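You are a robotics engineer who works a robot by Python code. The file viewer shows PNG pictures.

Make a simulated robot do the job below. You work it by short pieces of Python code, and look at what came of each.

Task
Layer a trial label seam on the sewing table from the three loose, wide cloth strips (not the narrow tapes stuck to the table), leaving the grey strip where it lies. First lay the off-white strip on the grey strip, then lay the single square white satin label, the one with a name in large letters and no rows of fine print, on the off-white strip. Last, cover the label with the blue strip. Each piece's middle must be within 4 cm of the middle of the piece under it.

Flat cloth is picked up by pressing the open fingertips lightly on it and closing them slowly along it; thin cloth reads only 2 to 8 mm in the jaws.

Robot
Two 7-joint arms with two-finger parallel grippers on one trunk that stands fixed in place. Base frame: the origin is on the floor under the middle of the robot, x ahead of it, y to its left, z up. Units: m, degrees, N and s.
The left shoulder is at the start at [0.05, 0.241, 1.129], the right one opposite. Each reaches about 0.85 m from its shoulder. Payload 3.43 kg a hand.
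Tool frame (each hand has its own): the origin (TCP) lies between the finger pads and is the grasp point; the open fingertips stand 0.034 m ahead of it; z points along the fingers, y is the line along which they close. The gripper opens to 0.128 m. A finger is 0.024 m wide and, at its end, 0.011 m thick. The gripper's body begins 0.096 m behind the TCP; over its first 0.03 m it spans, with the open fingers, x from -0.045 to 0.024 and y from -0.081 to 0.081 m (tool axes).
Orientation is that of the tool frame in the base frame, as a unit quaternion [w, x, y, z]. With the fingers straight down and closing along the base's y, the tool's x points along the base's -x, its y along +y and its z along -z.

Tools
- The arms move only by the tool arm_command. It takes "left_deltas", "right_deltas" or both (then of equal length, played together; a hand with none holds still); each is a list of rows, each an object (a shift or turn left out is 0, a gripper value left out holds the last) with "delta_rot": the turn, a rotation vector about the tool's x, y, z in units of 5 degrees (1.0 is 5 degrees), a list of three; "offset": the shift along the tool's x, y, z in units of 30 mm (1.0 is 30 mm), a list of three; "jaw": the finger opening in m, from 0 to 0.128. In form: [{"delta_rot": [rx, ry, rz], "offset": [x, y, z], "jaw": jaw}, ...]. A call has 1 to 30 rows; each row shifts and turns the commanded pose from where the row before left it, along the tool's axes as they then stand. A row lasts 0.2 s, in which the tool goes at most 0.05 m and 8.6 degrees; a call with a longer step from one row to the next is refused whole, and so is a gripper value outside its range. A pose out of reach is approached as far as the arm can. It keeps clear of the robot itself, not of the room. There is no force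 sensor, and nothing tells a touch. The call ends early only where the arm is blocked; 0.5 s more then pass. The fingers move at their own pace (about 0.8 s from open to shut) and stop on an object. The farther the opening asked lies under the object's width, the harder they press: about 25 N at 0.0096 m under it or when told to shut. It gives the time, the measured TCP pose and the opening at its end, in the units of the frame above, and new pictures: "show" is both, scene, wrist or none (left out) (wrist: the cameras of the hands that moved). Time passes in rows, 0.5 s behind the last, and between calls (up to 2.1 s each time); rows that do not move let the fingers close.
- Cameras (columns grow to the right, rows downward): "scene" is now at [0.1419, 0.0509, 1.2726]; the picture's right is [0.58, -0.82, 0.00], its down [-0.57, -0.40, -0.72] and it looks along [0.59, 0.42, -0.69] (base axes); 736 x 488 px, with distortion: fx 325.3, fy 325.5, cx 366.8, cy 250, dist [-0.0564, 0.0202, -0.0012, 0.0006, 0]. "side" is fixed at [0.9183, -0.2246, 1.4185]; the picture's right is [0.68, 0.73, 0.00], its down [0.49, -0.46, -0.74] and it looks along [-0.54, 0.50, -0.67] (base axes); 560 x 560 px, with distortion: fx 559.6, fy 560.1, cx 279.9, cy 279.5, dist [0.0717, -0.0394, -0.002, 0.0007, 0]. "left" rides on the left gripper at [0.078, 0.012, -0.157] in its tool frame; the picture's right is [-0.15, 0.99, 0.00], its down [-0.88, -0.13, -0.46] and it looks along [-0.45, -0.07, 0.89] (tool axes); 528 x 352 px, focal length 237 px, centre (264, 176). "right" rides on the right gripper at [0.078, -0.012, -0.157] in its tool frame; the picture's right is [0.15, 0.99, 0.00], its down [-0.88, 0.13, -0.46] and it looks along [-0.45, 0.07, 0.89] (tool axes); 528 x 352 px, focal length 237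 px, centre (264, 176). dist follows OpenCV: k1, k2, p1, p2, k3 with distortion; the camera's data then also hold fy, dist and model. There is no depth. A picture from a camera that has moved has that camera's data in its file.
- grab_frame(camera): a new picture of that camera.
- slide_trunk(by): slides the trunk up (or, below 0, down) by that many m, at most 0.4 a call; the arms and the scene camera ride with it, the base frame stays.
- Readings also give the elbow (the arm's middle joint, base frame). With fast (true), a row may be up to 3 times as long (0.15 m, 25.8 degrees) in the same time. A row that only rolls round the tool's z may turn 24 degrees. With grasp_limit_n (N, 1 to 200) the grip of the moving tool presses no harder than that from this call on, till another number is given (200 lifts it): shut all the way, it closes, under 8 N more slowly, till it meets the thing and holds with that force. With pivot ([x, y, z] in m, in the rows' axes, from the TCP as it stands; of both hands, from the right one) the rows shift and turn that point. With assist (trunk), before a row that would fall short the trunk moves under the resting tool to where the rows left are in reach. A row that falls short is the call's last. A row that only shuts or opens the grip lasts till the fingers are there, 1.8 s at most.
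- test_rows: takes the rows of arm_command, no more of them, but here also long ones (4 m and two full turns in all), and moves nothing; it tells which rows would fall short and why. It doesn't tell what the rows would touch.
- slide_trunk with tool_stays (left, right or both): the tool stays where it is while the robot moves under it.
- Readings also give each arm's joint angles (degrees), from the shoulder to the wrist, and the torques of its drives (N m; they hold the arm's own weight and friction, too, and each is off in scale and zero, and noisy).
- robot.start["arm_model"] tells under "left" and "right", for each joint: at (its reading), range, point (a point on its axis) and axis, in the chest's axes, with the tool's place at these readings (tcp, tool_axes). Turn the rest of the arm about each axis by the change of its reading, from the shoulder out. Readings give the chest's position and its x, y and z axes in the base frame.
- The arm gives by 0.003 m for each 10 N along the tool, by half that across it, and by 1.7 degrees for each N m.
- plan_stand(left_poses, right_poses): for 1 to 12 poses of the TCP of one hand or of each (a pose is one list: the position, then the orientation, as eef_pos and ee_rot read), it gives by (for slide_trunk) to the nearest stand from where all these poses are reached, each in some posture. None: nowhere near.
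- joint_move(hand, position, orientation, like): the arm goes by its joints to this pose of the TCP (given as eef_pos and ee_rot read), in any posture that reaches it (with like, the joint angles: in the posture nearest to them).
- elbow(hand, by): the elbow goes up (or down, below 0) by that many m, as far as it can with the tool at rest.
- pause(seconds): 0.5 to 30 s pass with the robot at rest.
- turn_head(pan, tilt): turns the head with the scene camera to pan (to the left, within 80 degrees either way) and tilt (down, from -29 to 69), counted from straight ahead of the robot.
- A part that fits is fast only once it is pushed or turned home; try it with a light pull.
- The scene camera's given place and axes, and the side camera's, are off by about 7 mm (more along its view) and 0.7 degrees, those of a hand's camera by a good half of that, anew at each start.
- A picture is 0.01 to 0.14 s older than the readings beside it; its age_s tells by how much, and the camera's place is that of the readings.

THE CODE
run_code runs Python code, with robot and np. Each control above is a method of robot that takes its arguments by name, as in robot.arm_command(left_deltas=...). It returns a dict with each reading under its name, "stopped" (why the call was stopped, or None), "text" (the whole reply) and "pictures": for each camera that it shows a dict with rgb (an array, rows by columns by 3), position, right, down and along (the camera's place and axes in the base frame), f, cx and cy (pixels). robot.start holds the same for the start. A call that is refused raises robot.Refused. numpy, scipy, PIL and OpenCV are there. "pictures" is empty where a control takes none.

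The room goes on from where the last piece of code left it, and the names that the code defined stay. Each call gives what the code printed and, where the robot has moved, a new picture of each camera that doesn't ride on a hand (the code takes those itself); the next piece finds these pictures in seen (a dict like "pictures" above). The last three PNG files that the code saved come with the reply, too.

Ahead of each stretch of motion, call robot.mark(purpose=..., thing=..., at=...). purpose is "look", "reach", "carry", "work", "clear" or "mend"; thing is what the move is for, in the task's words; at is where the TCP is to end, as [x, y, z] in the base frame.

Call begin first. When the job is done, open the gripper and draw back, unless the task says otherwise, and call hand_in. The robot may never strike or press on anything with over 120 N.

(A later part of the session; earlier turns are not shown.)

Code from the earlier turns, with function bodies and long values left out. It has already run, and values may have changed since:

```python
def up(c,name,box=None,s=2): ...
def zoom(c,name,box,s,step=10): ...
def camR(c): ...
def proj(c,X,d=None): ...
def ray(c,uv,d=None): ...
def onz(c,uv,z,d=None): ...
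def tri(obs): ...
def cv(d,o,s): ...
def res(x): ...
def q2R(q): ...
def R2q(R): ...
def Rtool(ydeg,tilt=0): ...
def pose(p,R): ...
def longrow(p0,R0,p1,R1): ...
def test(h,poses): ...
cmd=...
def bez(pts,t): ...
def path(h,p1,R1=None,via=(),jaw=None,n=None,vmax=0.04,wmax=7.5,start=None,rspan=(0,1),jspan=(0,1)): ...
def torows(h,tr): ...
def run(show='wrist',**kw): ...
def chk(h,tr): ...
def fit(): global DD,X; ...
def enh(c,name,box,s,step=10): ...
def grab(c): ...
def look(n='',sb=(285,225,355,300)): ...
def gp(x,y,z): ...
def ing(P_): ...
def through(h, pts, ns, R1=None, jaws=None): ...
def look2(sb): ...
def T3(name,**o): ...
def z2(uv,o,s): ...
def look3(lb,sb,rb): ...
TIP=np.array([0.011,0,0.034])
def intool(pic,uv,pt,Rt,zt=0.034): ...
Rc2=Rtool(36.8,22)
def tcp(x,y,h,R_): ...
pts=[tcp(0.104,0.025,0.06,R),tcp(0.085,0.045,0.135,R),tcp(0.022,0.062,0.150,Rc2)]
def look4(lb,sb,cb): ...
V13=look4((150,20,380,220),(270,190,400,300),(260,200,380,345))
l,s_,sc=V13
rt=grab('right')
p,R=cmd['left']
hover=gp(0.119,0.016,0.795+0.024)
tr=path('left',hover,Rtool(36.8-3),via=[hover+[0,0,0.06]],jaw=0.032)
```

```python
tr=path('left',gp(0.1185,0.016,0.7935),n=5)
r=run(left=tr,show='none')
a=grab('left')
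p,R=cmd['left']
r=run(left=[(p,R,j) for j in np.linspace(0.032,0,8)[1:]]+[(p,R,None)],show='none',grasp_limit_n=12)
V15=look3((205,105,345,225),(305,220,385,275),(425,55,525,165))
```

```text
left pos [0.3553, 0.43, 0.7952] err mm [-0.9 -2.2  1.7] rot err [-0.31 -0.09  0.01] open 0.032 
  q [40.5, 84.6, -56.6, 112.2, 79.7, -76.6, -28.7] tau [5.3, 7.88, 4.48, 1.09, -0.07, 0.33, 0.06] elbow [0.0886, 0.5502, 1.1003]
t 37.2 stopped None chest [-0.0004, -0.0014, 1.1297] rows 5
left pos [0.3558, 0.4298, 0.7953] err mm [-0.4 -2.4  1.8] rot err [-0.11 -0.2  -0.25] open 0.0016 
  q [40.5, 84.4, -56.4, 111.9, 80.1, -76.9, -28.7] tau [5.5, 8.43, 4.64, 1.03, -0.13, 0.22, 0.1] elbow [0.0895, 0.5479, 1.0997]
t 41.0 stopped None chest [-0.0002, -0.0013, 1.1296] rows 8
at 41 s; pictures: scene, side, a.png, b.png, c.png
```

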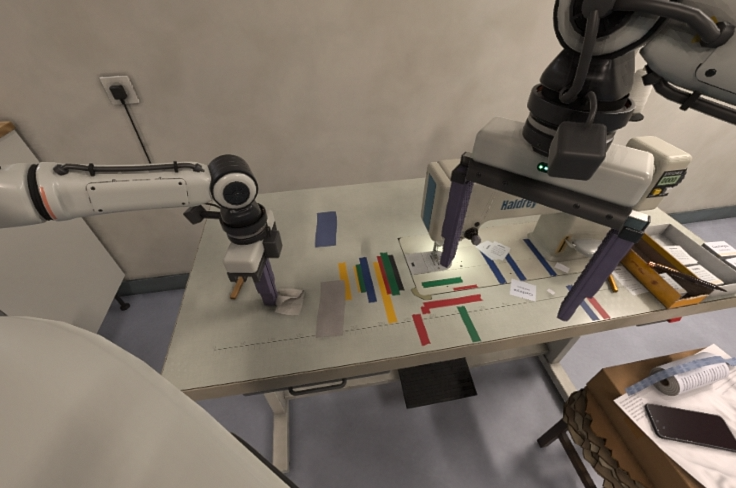

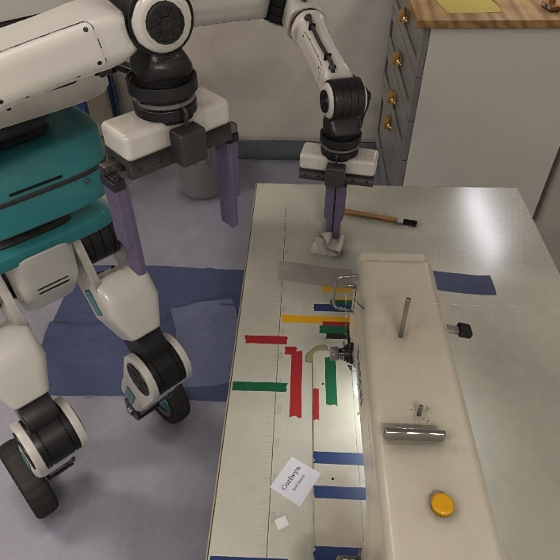

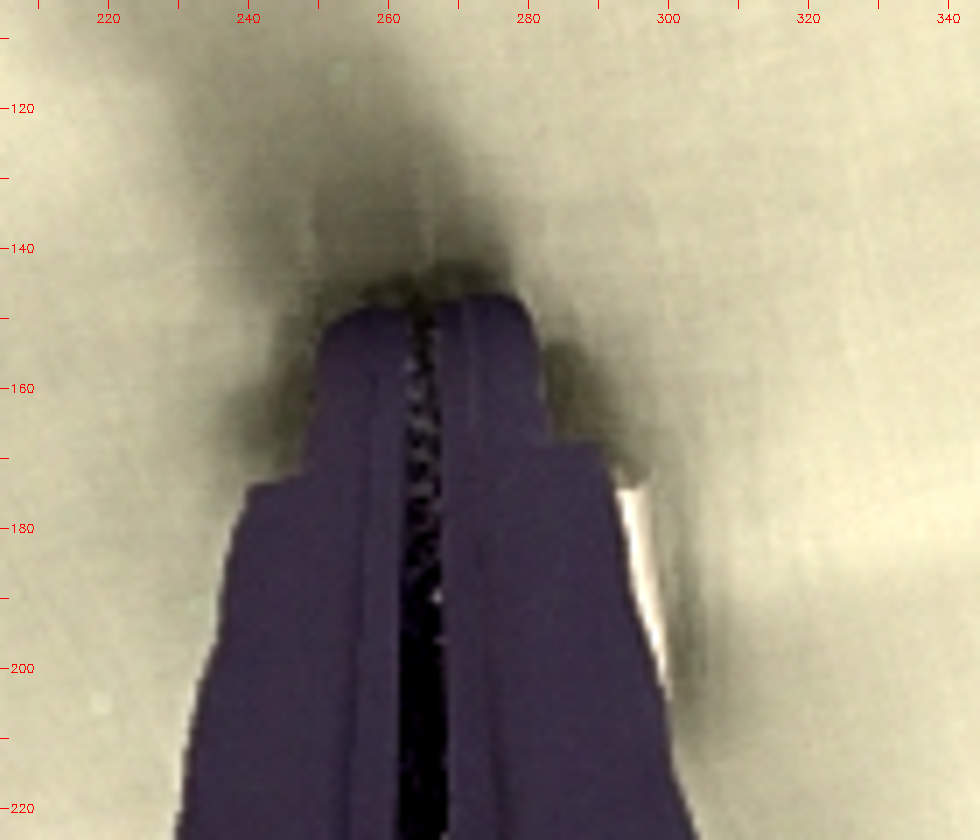

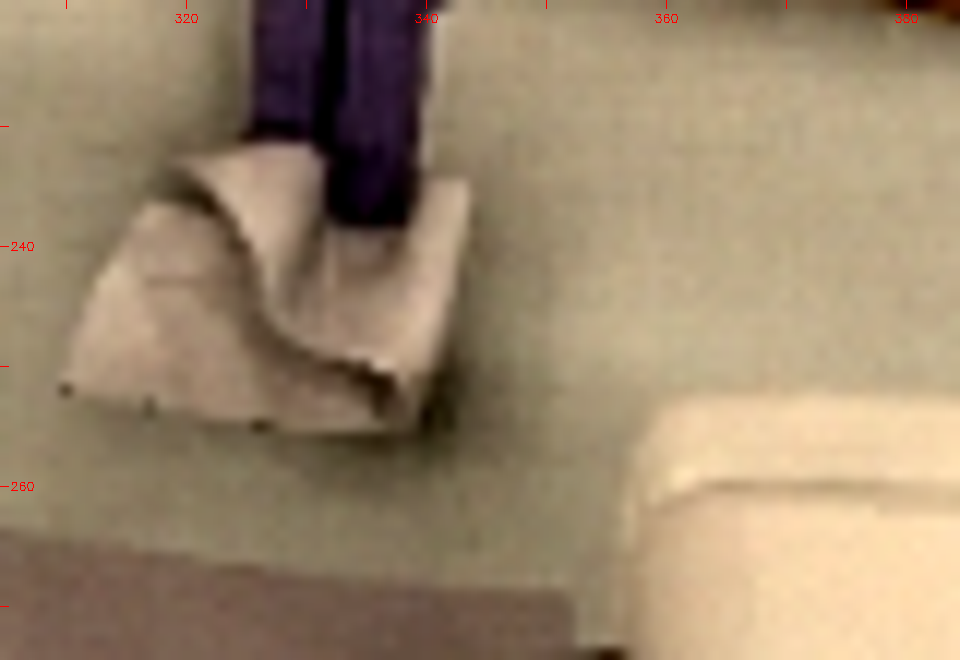

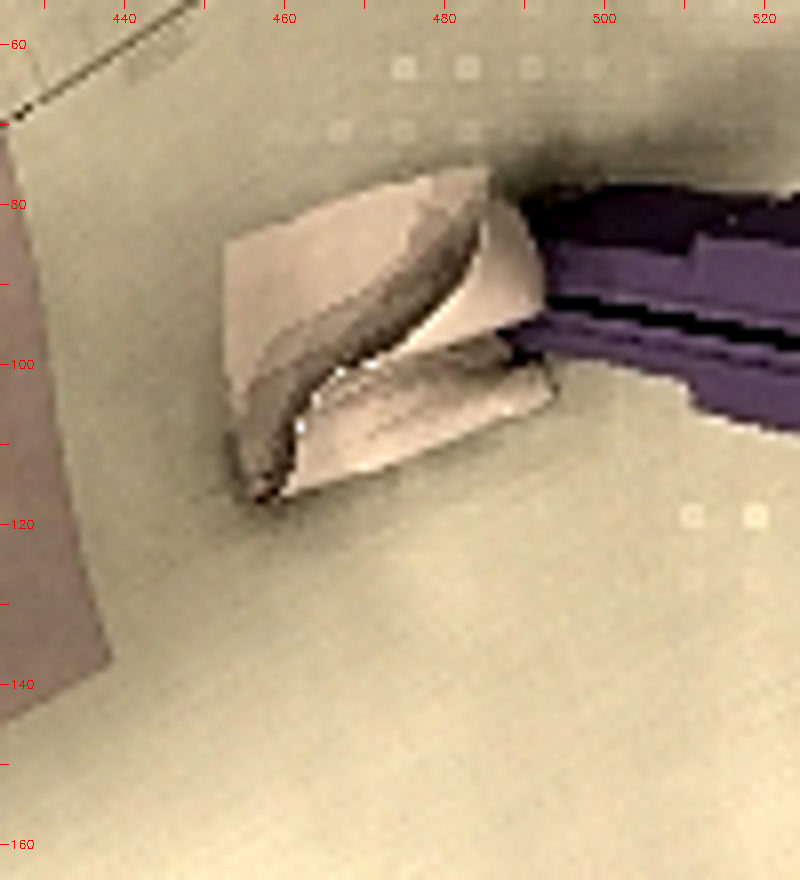

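```python
p,R=cmd['left']
pts=[gp(0.116,0.028,0.795+0.035),gp(0.108,0.05,0.795+0.085)]
tr=through('left',pts,[5,5])
robot.mark(purpose='mend',thing='off-white strip',at=[float(v) for v in pts[-1]])
r=run(left=tr,show='none')
V16=look4((170,70,330,220),(290,185,390,280),(245,225,345,325))
```

```text
left pos [0.3897, 0.4439, 0.8792] err mm [-0.  -0.2 -0.8] rot err [ 0.05 -0.16 -0.25] open 0.0016 
  q [50.1, 80.9, -48.5, 106.5, 85.1, -93.4, -32.7] tau [8.28, 7.13, 6.28, 0.5, -0.09, -0.06, 0.12] elbow [0.1054, 0.5445, 1.099]
t 43.3 stopped None chest [0.0002, -0.001, 1.1296] rows 10
at 44 s; pictures: scene, side, a.png, b.png, c.png
```

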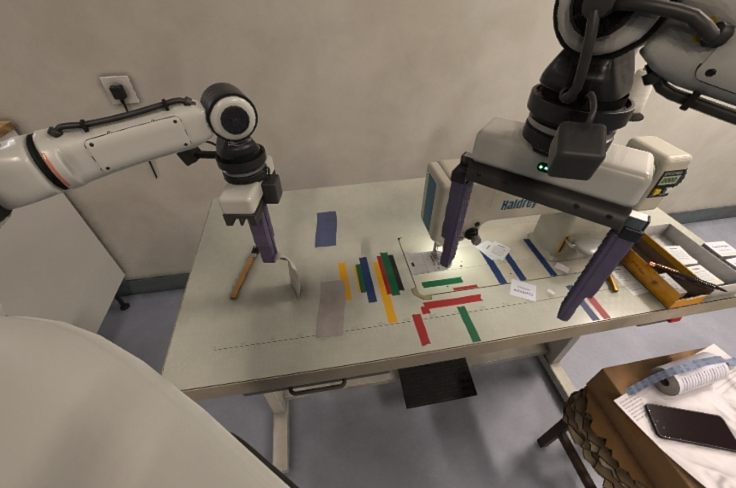

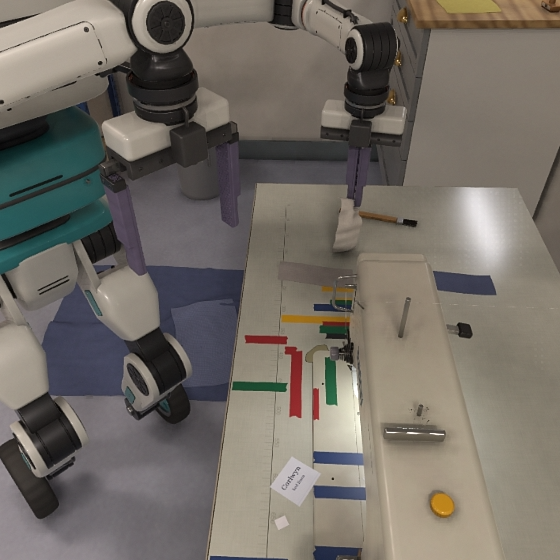

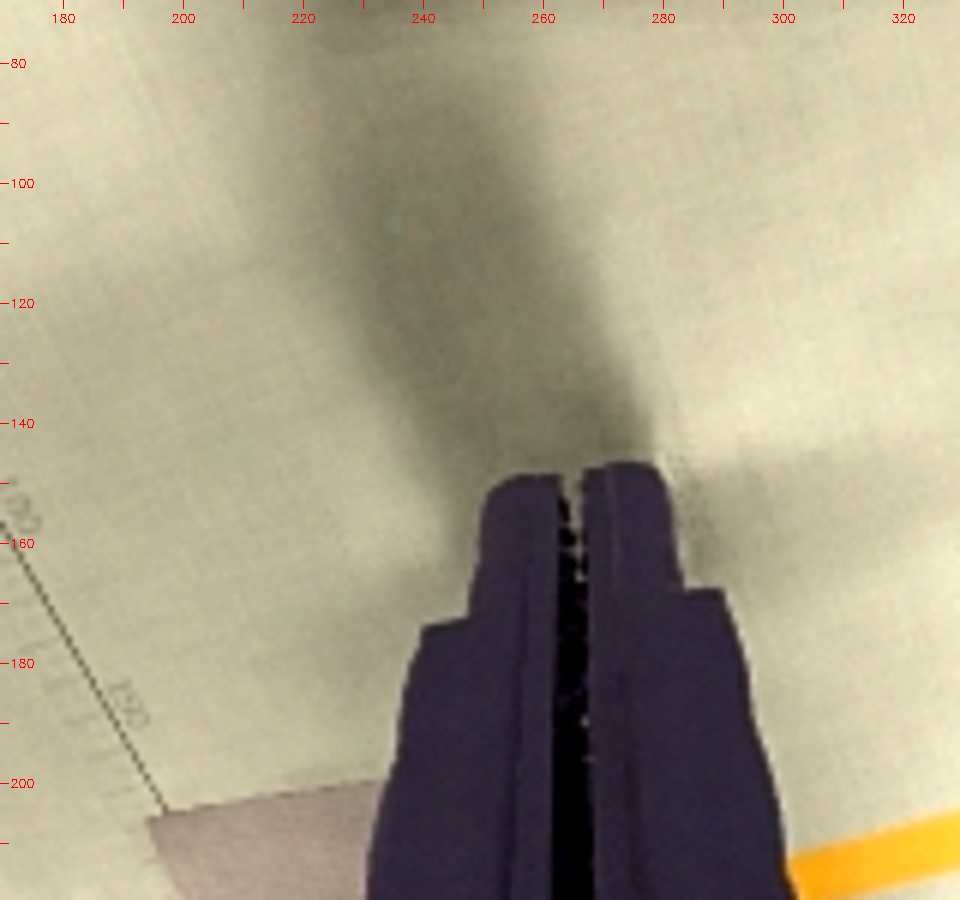

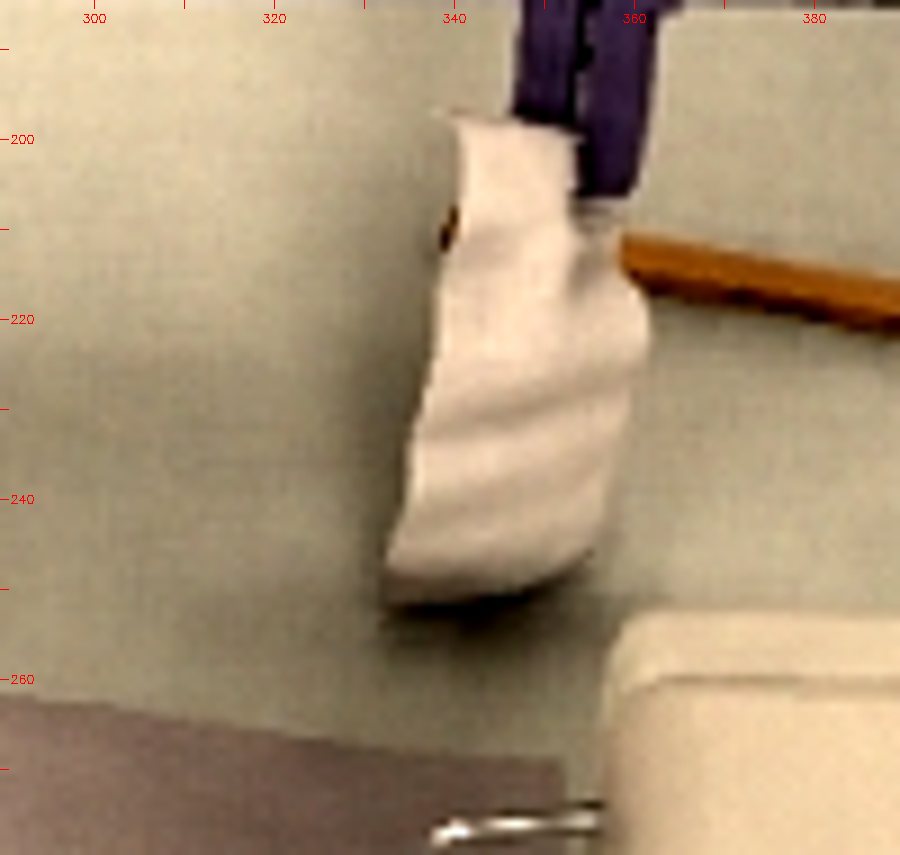

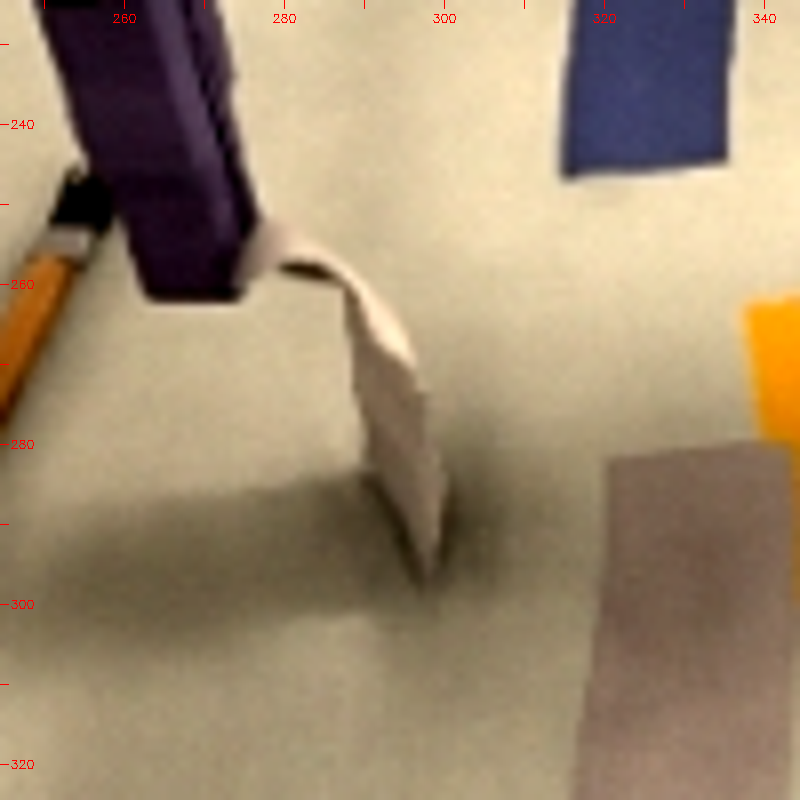

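```python
l,s_,sc=V16; rt=grab('right')
enh(sc,'a.png',(258,240,318,310),14); enh(s_,'b.png',(322,188,372,260),14); enh(rt,'c.png',(440,70,528,160),10)
```

```text
at 44 s; pictures: a.png, b.png, c.png
```

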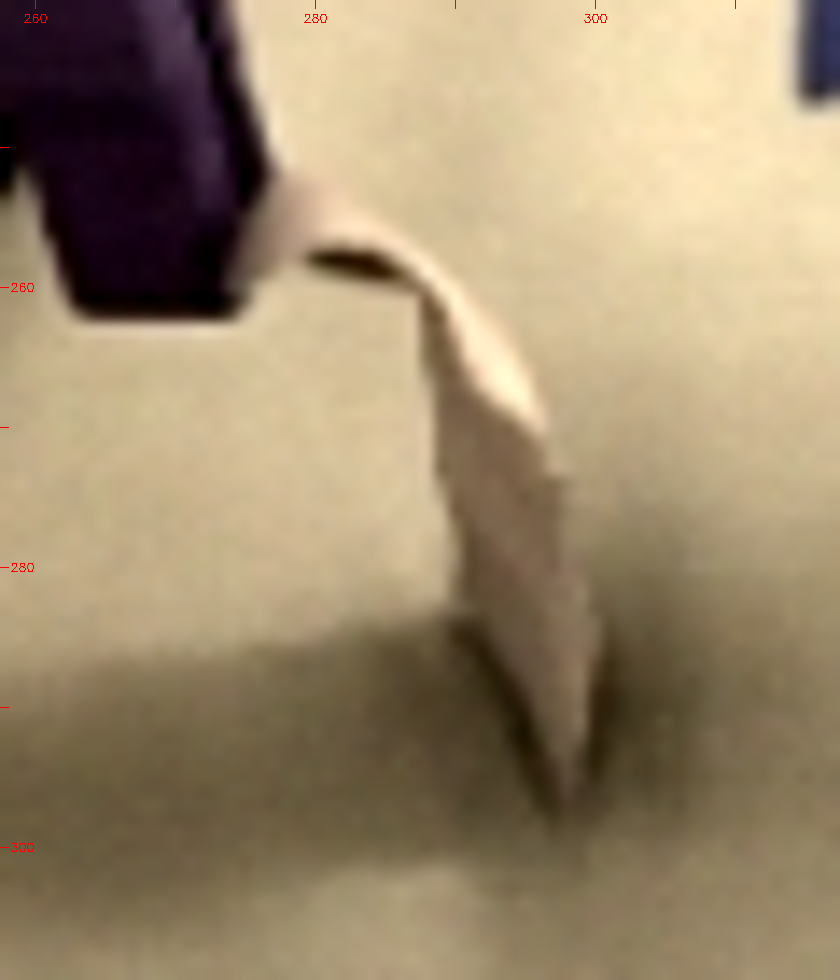

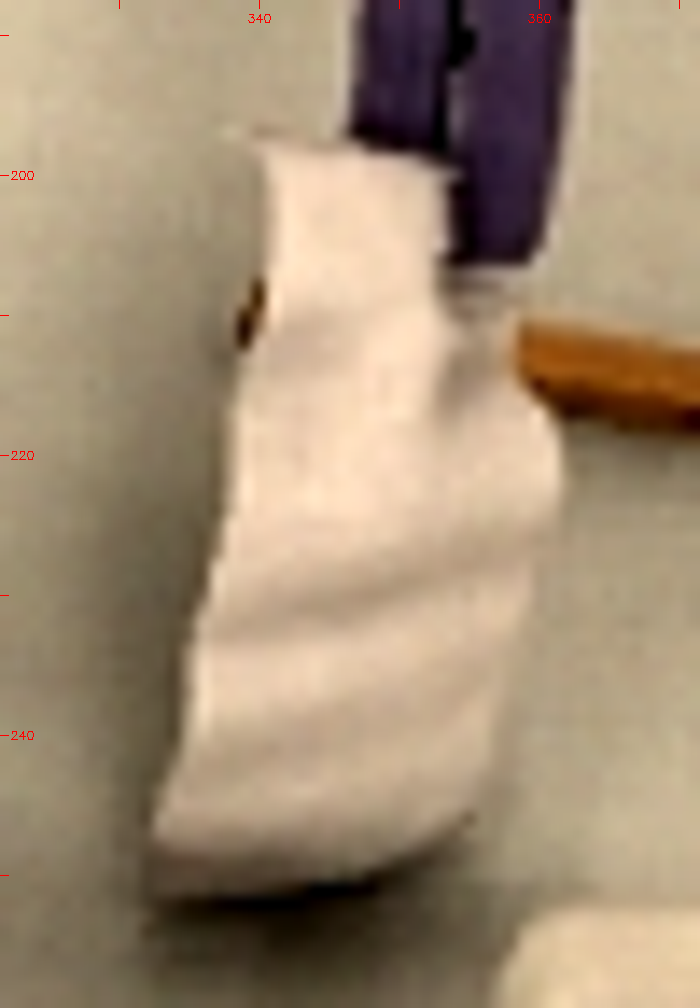

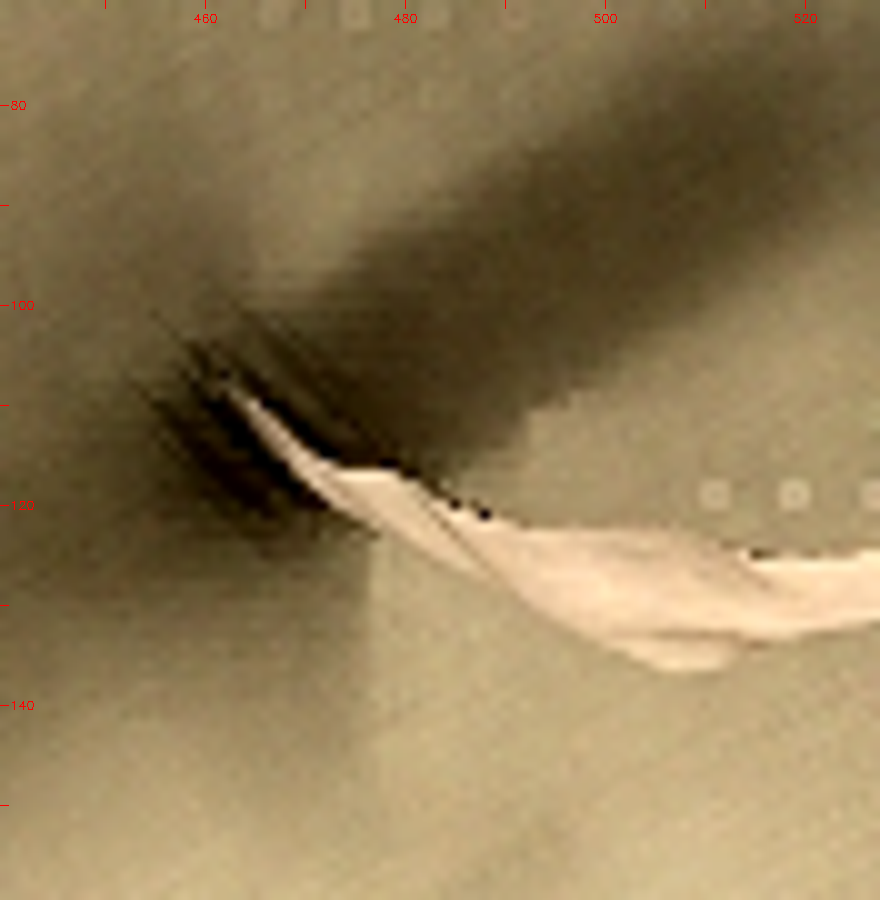

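```python
sA=lambda u:(sc,z2(u,(258,240),14)); sB=lambda u:(s_,z2(u,(322,188),14)); sC=lambda u:(rt,z2(u,(440,70),10))
T3('low near',scene=sA((570,810)),side=sB((148,895)),right=sC((215,378)))
T3('low far',scene=sA((455,612)),side=sB((478,815)))
T3('top free corner',scene=sA((228,285)),side=sB((225,133)))
T3('near edge mid',scene=sA((565,485)),side=sB((205,590)))
T3('near edge upper',scene=sA((430,285)),side=sB((262,310)))
T3('far edge shoulder',scene=sA((420,300)),side=sB((562,460)))
print(ing(cmd['left'][0]),cmd['left'][0][2]-0.034)
```

```text
low near [0.0648 0.0234] 0.7647 [array([ 0. , -0.6]), array([ 0.3, -0.1]), array([-0.6, -0.8])]
low far [0.0879 0.063 ] 0.7631 [array([-0.6, -0.9]), array([-0.8,  0.9])]
top free corner [0.0916 0.0241] 0.8674 [array([0.5, 0.8]), array([ 0.6, -0.8])]
near edge mid [0.0561 0.0286] 0.8233 [array([0.5, 0.8]), array([ 0.7, -0.8])]
near edge upper [0.0685 0.0321] 0.8579 [array([0.6, 1. ]), array([ 0.8, -1. ])]
far edge shoulder [0.0834 0.0682] 0.8244 [array([-0.7, -1.2]), array([-1. ,  1.2])]
[0.108 0.05 ] 0.846
at 44 s; pictures: none, as the robot has not moved
```

```python
R3=Rtool(93.8)
pts=[gp(0.095,0.05,0.795+0.10),gp(0.024,0.052,0.795+0.096)]
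tr=through('left',pts,[4,10],R1=R3)
chk('left',tr)
robot.mark(purpose='carry',thing='off-white strip',at=[float(v) for v in gp(0.028,-0.043,0.797)])
r=run(left=tr,show='none')
V17=look4((150,80,380,280),(305,195,385,300),(290,225,370,345))
rt=grab('right'); enh(rt,'a.png',(390,55,510,185),7)
```

```text
every row is in reach
left pos [0.4416, 0.3779, 0.8911] err mm [-0.1 -0.2  0.1] rot err [-0.01  0.23 -0.21] open 0.0016 
  q [60.0, 64.9, -52.2, 101.8, 79.9, -102.4, 35.6] tau [11.1, 4.38, 6.09, 0.99, 0.01, -0.13, -0.01] elbow [0.18, 0.5123, 1.0656]
t 46.8 stopped None chest [0.0006, -0.0001, 1.1278] rows 14
at 47 s; pictures: scene, side, b.png, c.png, a.png
```

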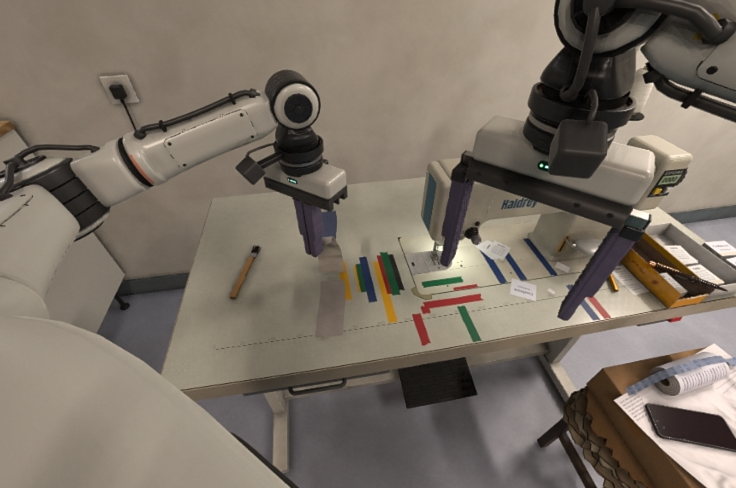

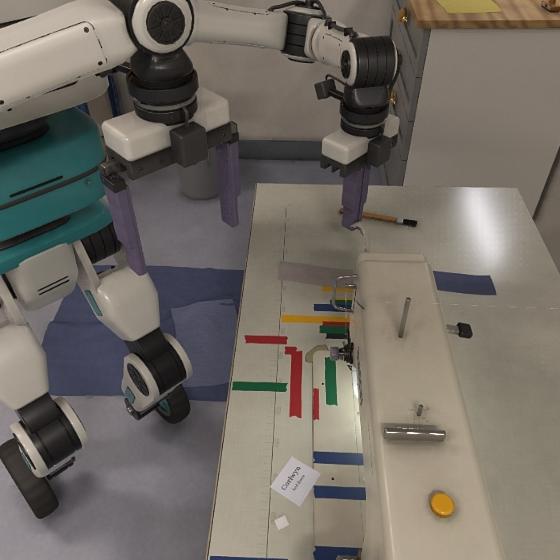

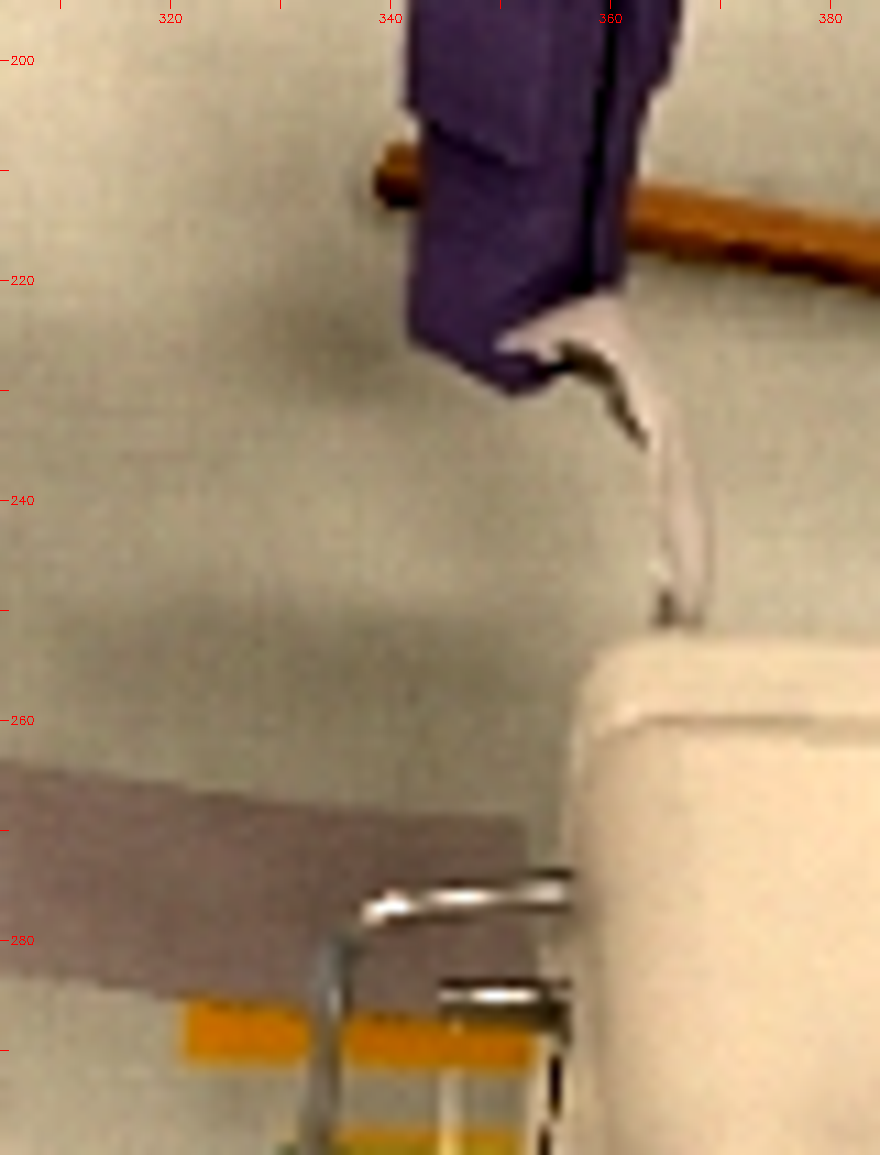

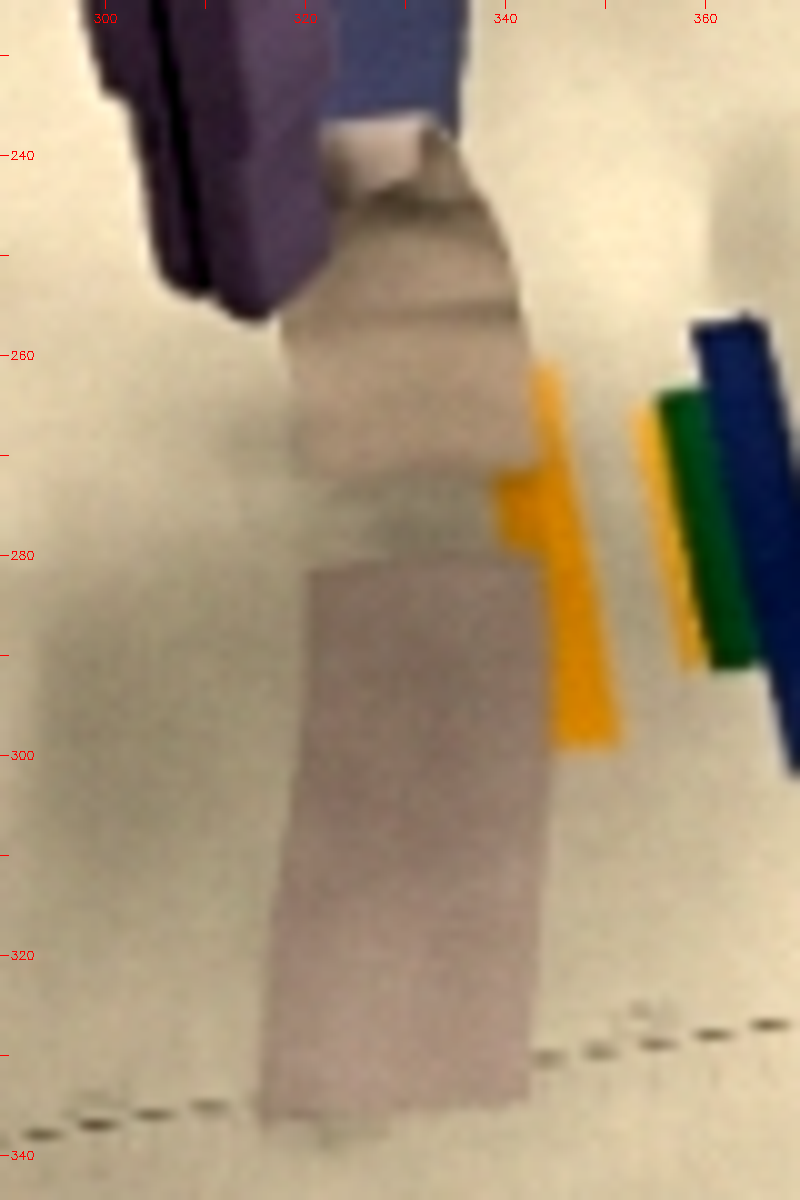

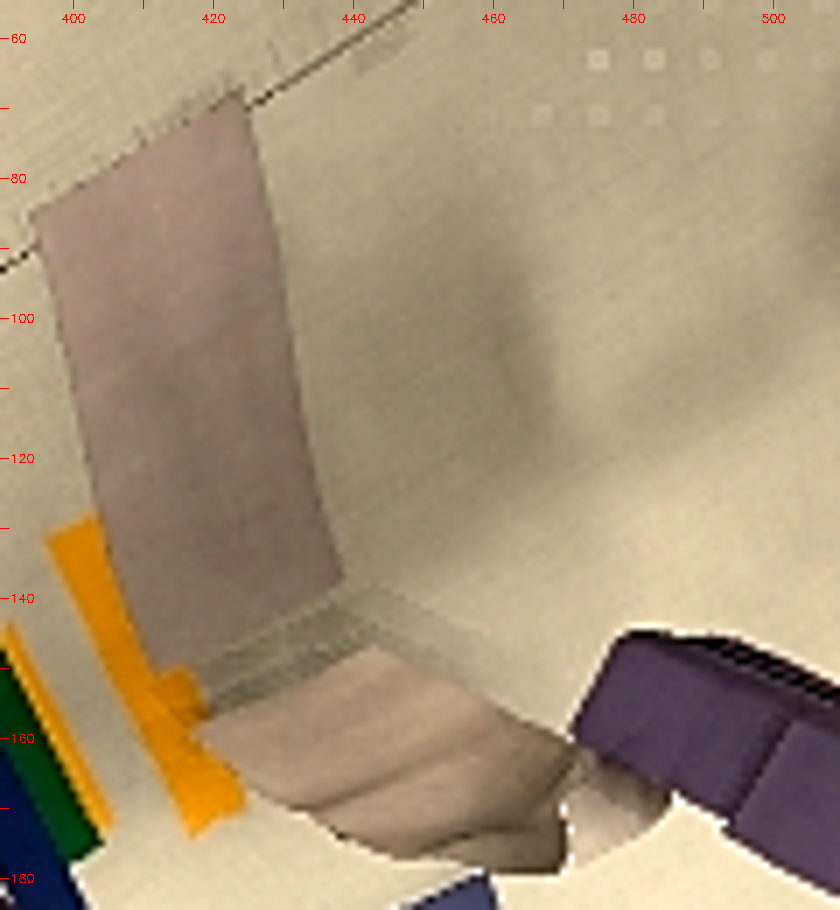

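```python
l,s_,sc=V17
a=T3('low left',scene=(sc,z2((300,478),(290,225),10)),right=(rt,z2((375,645),(390,55),7)))
b=T3('low right',scene=(sc,z2((540,462),(290,225),10)),right=(rt,z2((195,725),(390,55),7)))
T3('gfl',scene=(sc,z2((307,571),(290,225),10)),right=(rt,z2((345,578),(390,55),7)))
T3('gfr',scene=(sc,z2((538,555),(290,225),10)),right=(rt,z2((155,677),(390,55),7)))
T3('top corner',scene=(sc,z2((420,165),(290,225),10)),side=(s_,z2((495,343),(305,195),11)))
```

```text
low left [0.0262 0.0836] 0.7667 [array([0.1, 0.3]), array([0.4, 0.2])]
low right [-0.0251  0.0753] 0.7791 [array([0.1, 0.2]), array([0.3, 0.2])]
gfl [0.0242 0.063 ] 0.7621 [array([-0.1, -0.1]), array([-0.1, -0.1])]
gfr [-0.0231  0.0703] 0.7571 [array([-0.1, -0.2]), array([-0.3, -0.2])]
top corner [-0.01    0.0525] 0.8824 [array([0.3, 0.5]), array([ 0.4, -0.5])]
at 47 s; pictures: none, as the robot has not moved
```

```python
pts=[gp(0.024,0.043,0.795+0.083),gp(0.024,0.022,0.795+0.074),gp(0.025,0.0,0.795+0.055)]
tr=through('left',pts,[2,3,4])
r=run(left=tr,show='none')
V18=look4((150,80,380,280),(270,205,370,300),(290,245,370,345))
rt=grab('right'); enh(rt,'a.png',(385,55,495,175),7)
```

```text
left pos [0.4004, 0.3473, 0.8494] err mm [ 1.  -0.4 -0.6] rot err [-0.    0.11 -0.21] open 0.0016 
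  q [52.4, 68.5, -53.7, 113.3, 78.4, -95.9, 43.8] tau [8.88, 5.28, 6.0, 1.01, -0.04, -0.02, -0.01] elbow [0.1592, 0.5236, 1.0615]
t 49.3 stopped None chest [0.0006, -0.0001, 1.1278] rows 9
at 49 s; pictures: scene, side, b.png, c.png, a.png
```

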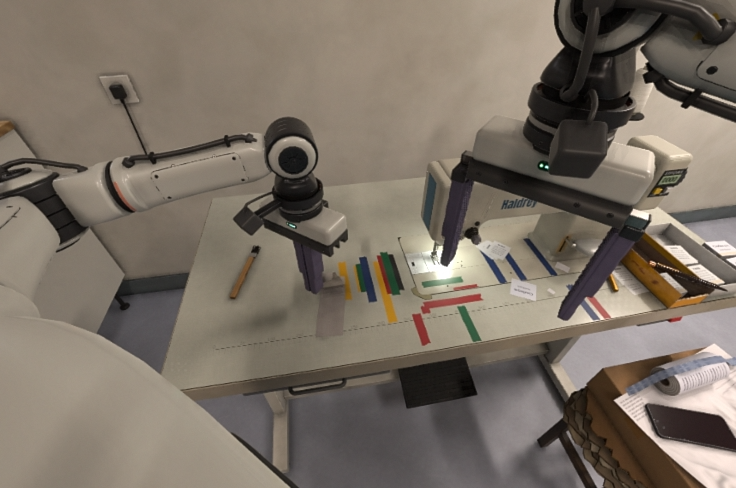

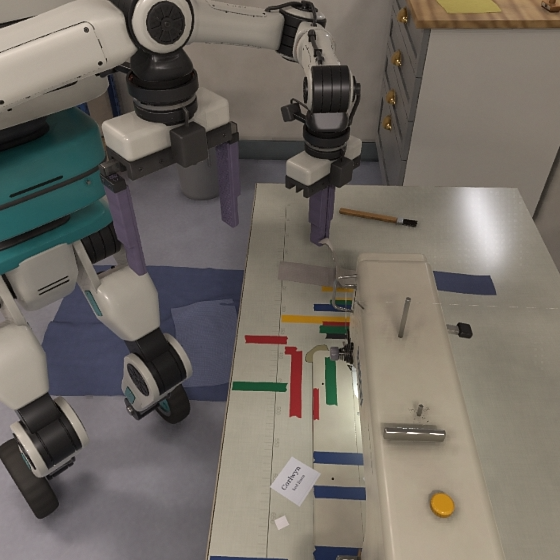

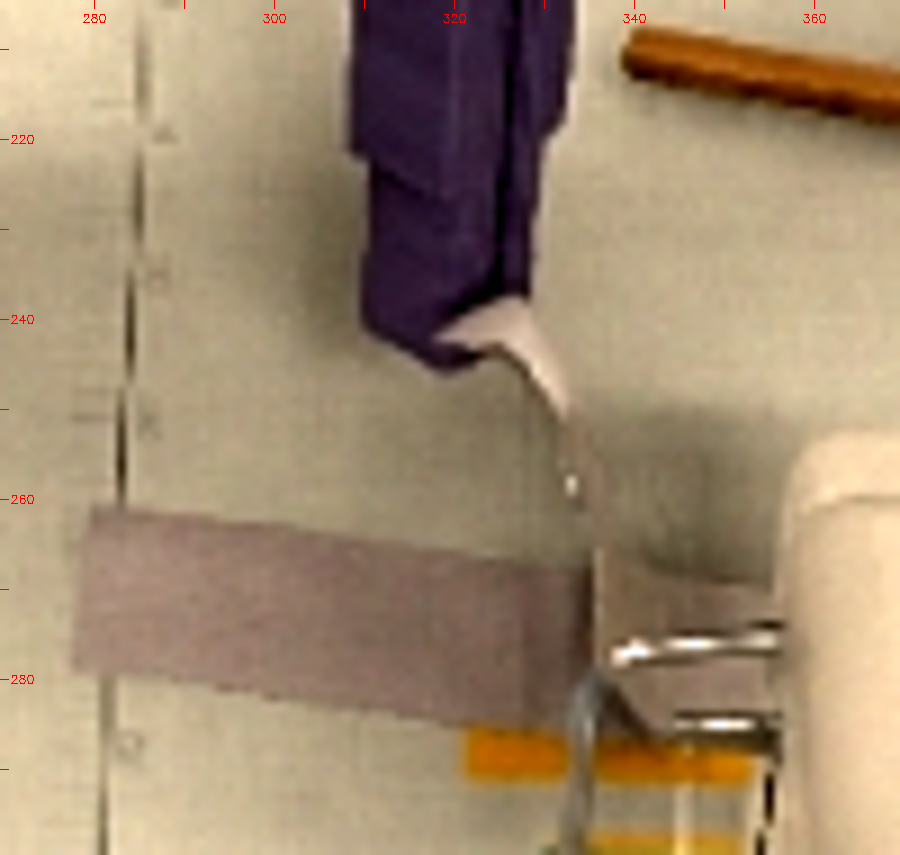

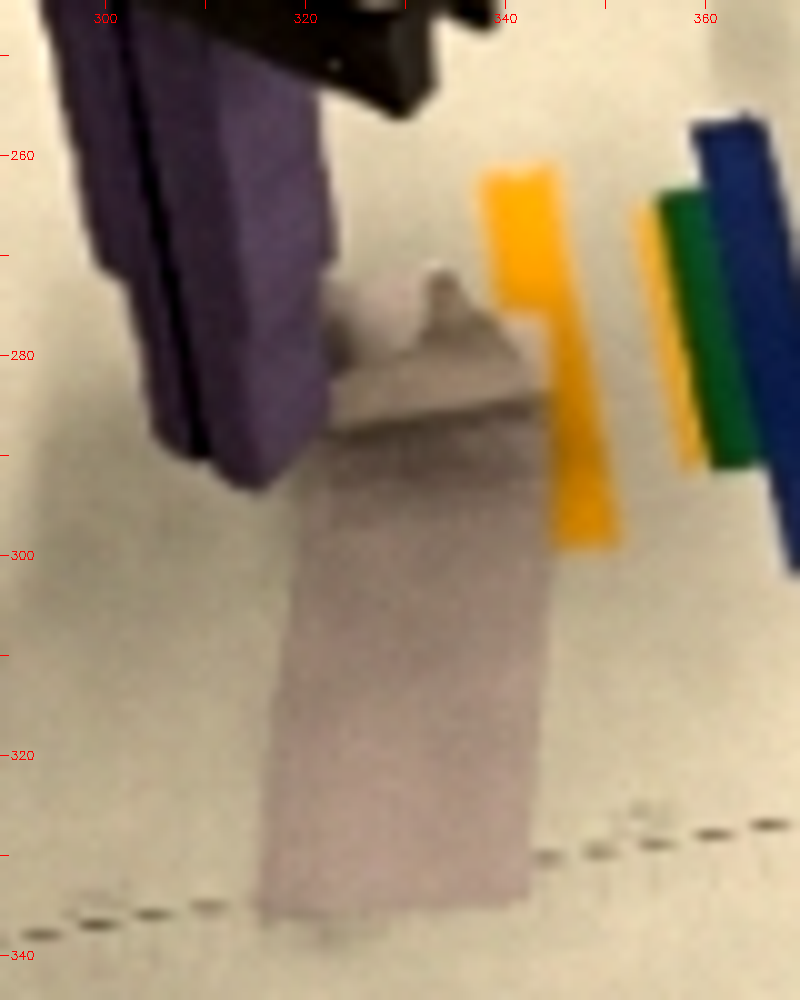

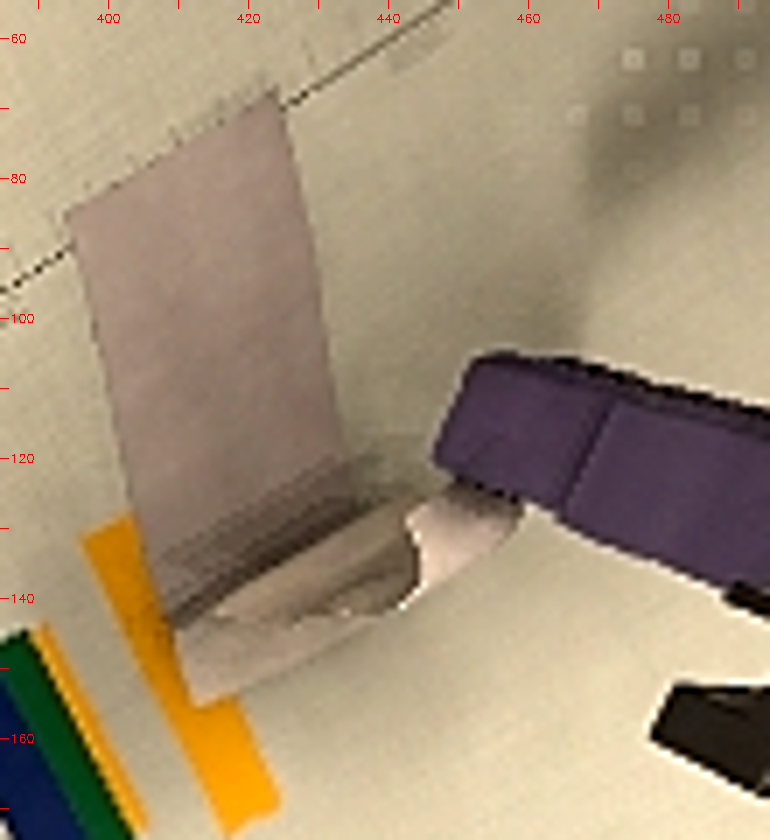

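```python
pts=[gp(0.027,-0.020,0.795+0.032),gp(0.029,-0.034,0.795+0.005)]
tr=through('left',pts,[4,4])
r=run(left=tr,show='none')
V19=look4((170,90,370,270),(270,225,370,300),(290,255,370,345))
a=V19[0]; rt=grab('right'); enh(rt,'c.png',(385,55,495,175),7)
```

```text
left pos [0.3702, 0.3299, 0.7991] err mm [ 0.4 -0.7 -0.9] rot err [-0.01  0.23 -0.21] open 0.0016 
  q [45.2, 70.1, -56.8, 118.9, 73.1, -88.5, 48.6] tau [8.18, 6.75, 5.77, 1.91, 0.09, 0.02, 0.0] elbow [0.1429, 0.5249, 1.049]
t 51.1 stopped None chest [0.0006, -0.0001, 1.1278] rows 8
at 51 s; pictures: scene, side, a.png, b.png, c.png
```

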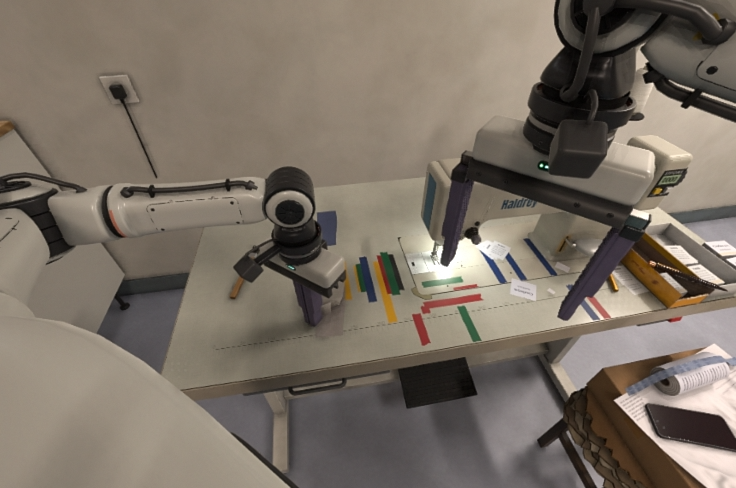

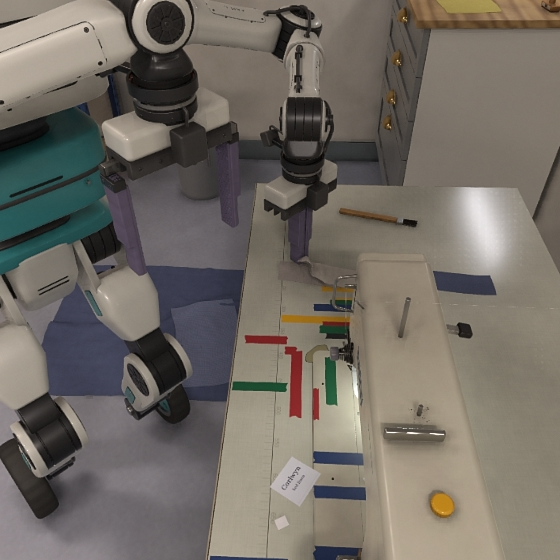

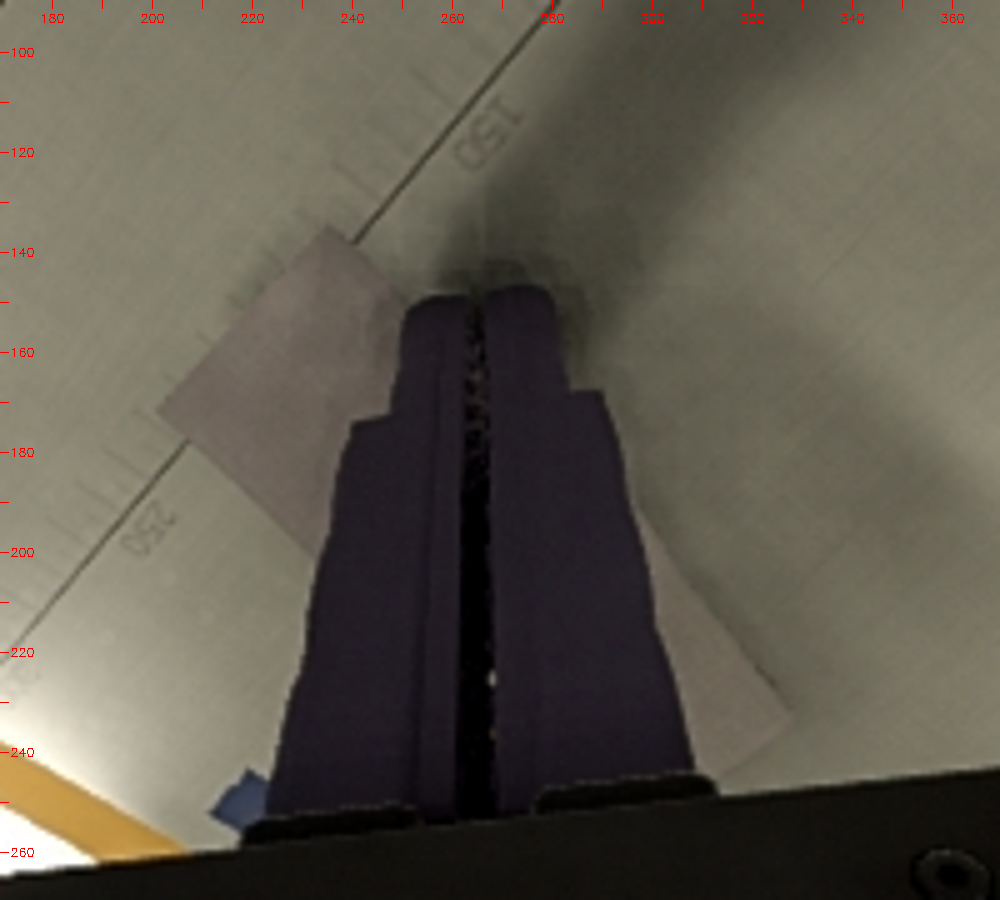

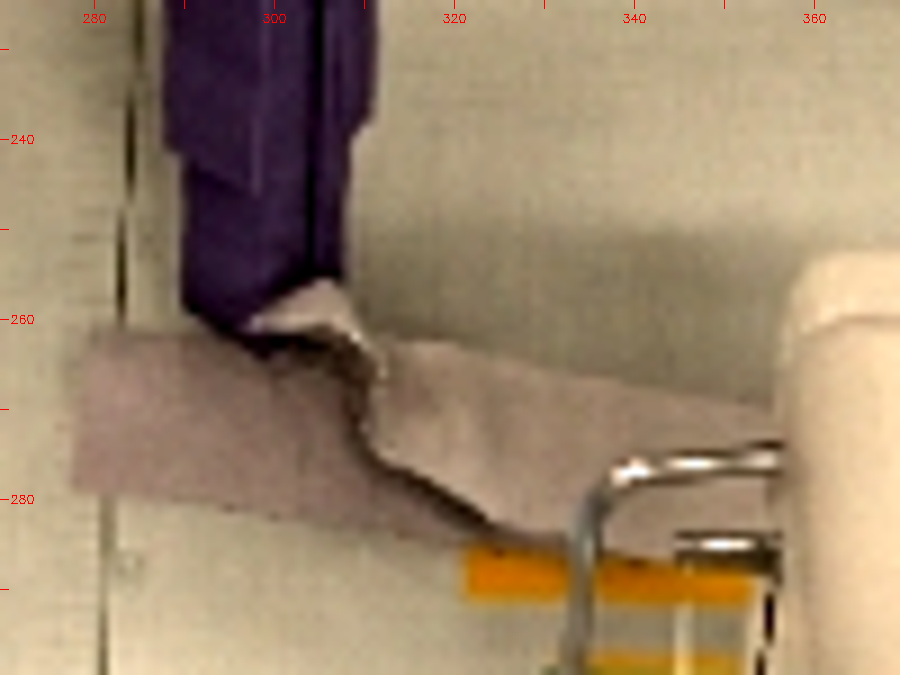

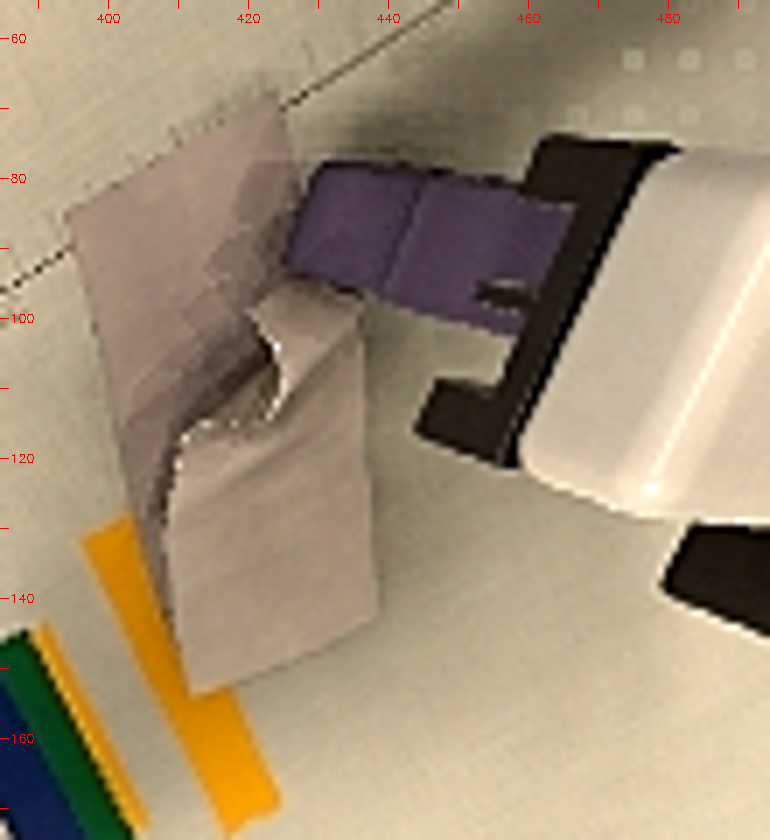

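```python
p,R=cmd['left']
robot.mark(purpose='clear',thing='off-white strip',at=[float(v) for v in gp(0.025,-0.06,0.83)])
tr=[(p,R,j) for j in (0.008,0.018,0.03)]+path('left',gp(0.025,-0.06,0.83),via=[gp(0.027,-0.055,0.802)],n=5)
r=run(left=tr,show='none')
V20=look4((170,90,370,270),(270,225,370,300),(290,255,370,345))
rt=grab('right'); enh(rt,'c.png',(385,55,495,175),7)
```

```text
left pos [0.353, 0.3122, 0.8313] err mm [1.6 0.4 1.3] rot err [-0.    0.11 -0.21] open 0.0295 
  q [48.6, 70.8, -56.7, 125.0, 76.0, -92.1, 54.0] tau [8.51, 5.19, 5.72, 1.32, 0.11, -0.09, 0.04] elbow [0.1469, 0.528, 1.0627]
t 53.7 stopped None chest [-0.0005, -0.0, 1.1302] rows 8
at 54 s; pictures: scene, side, a.png, b.png, c.png
```

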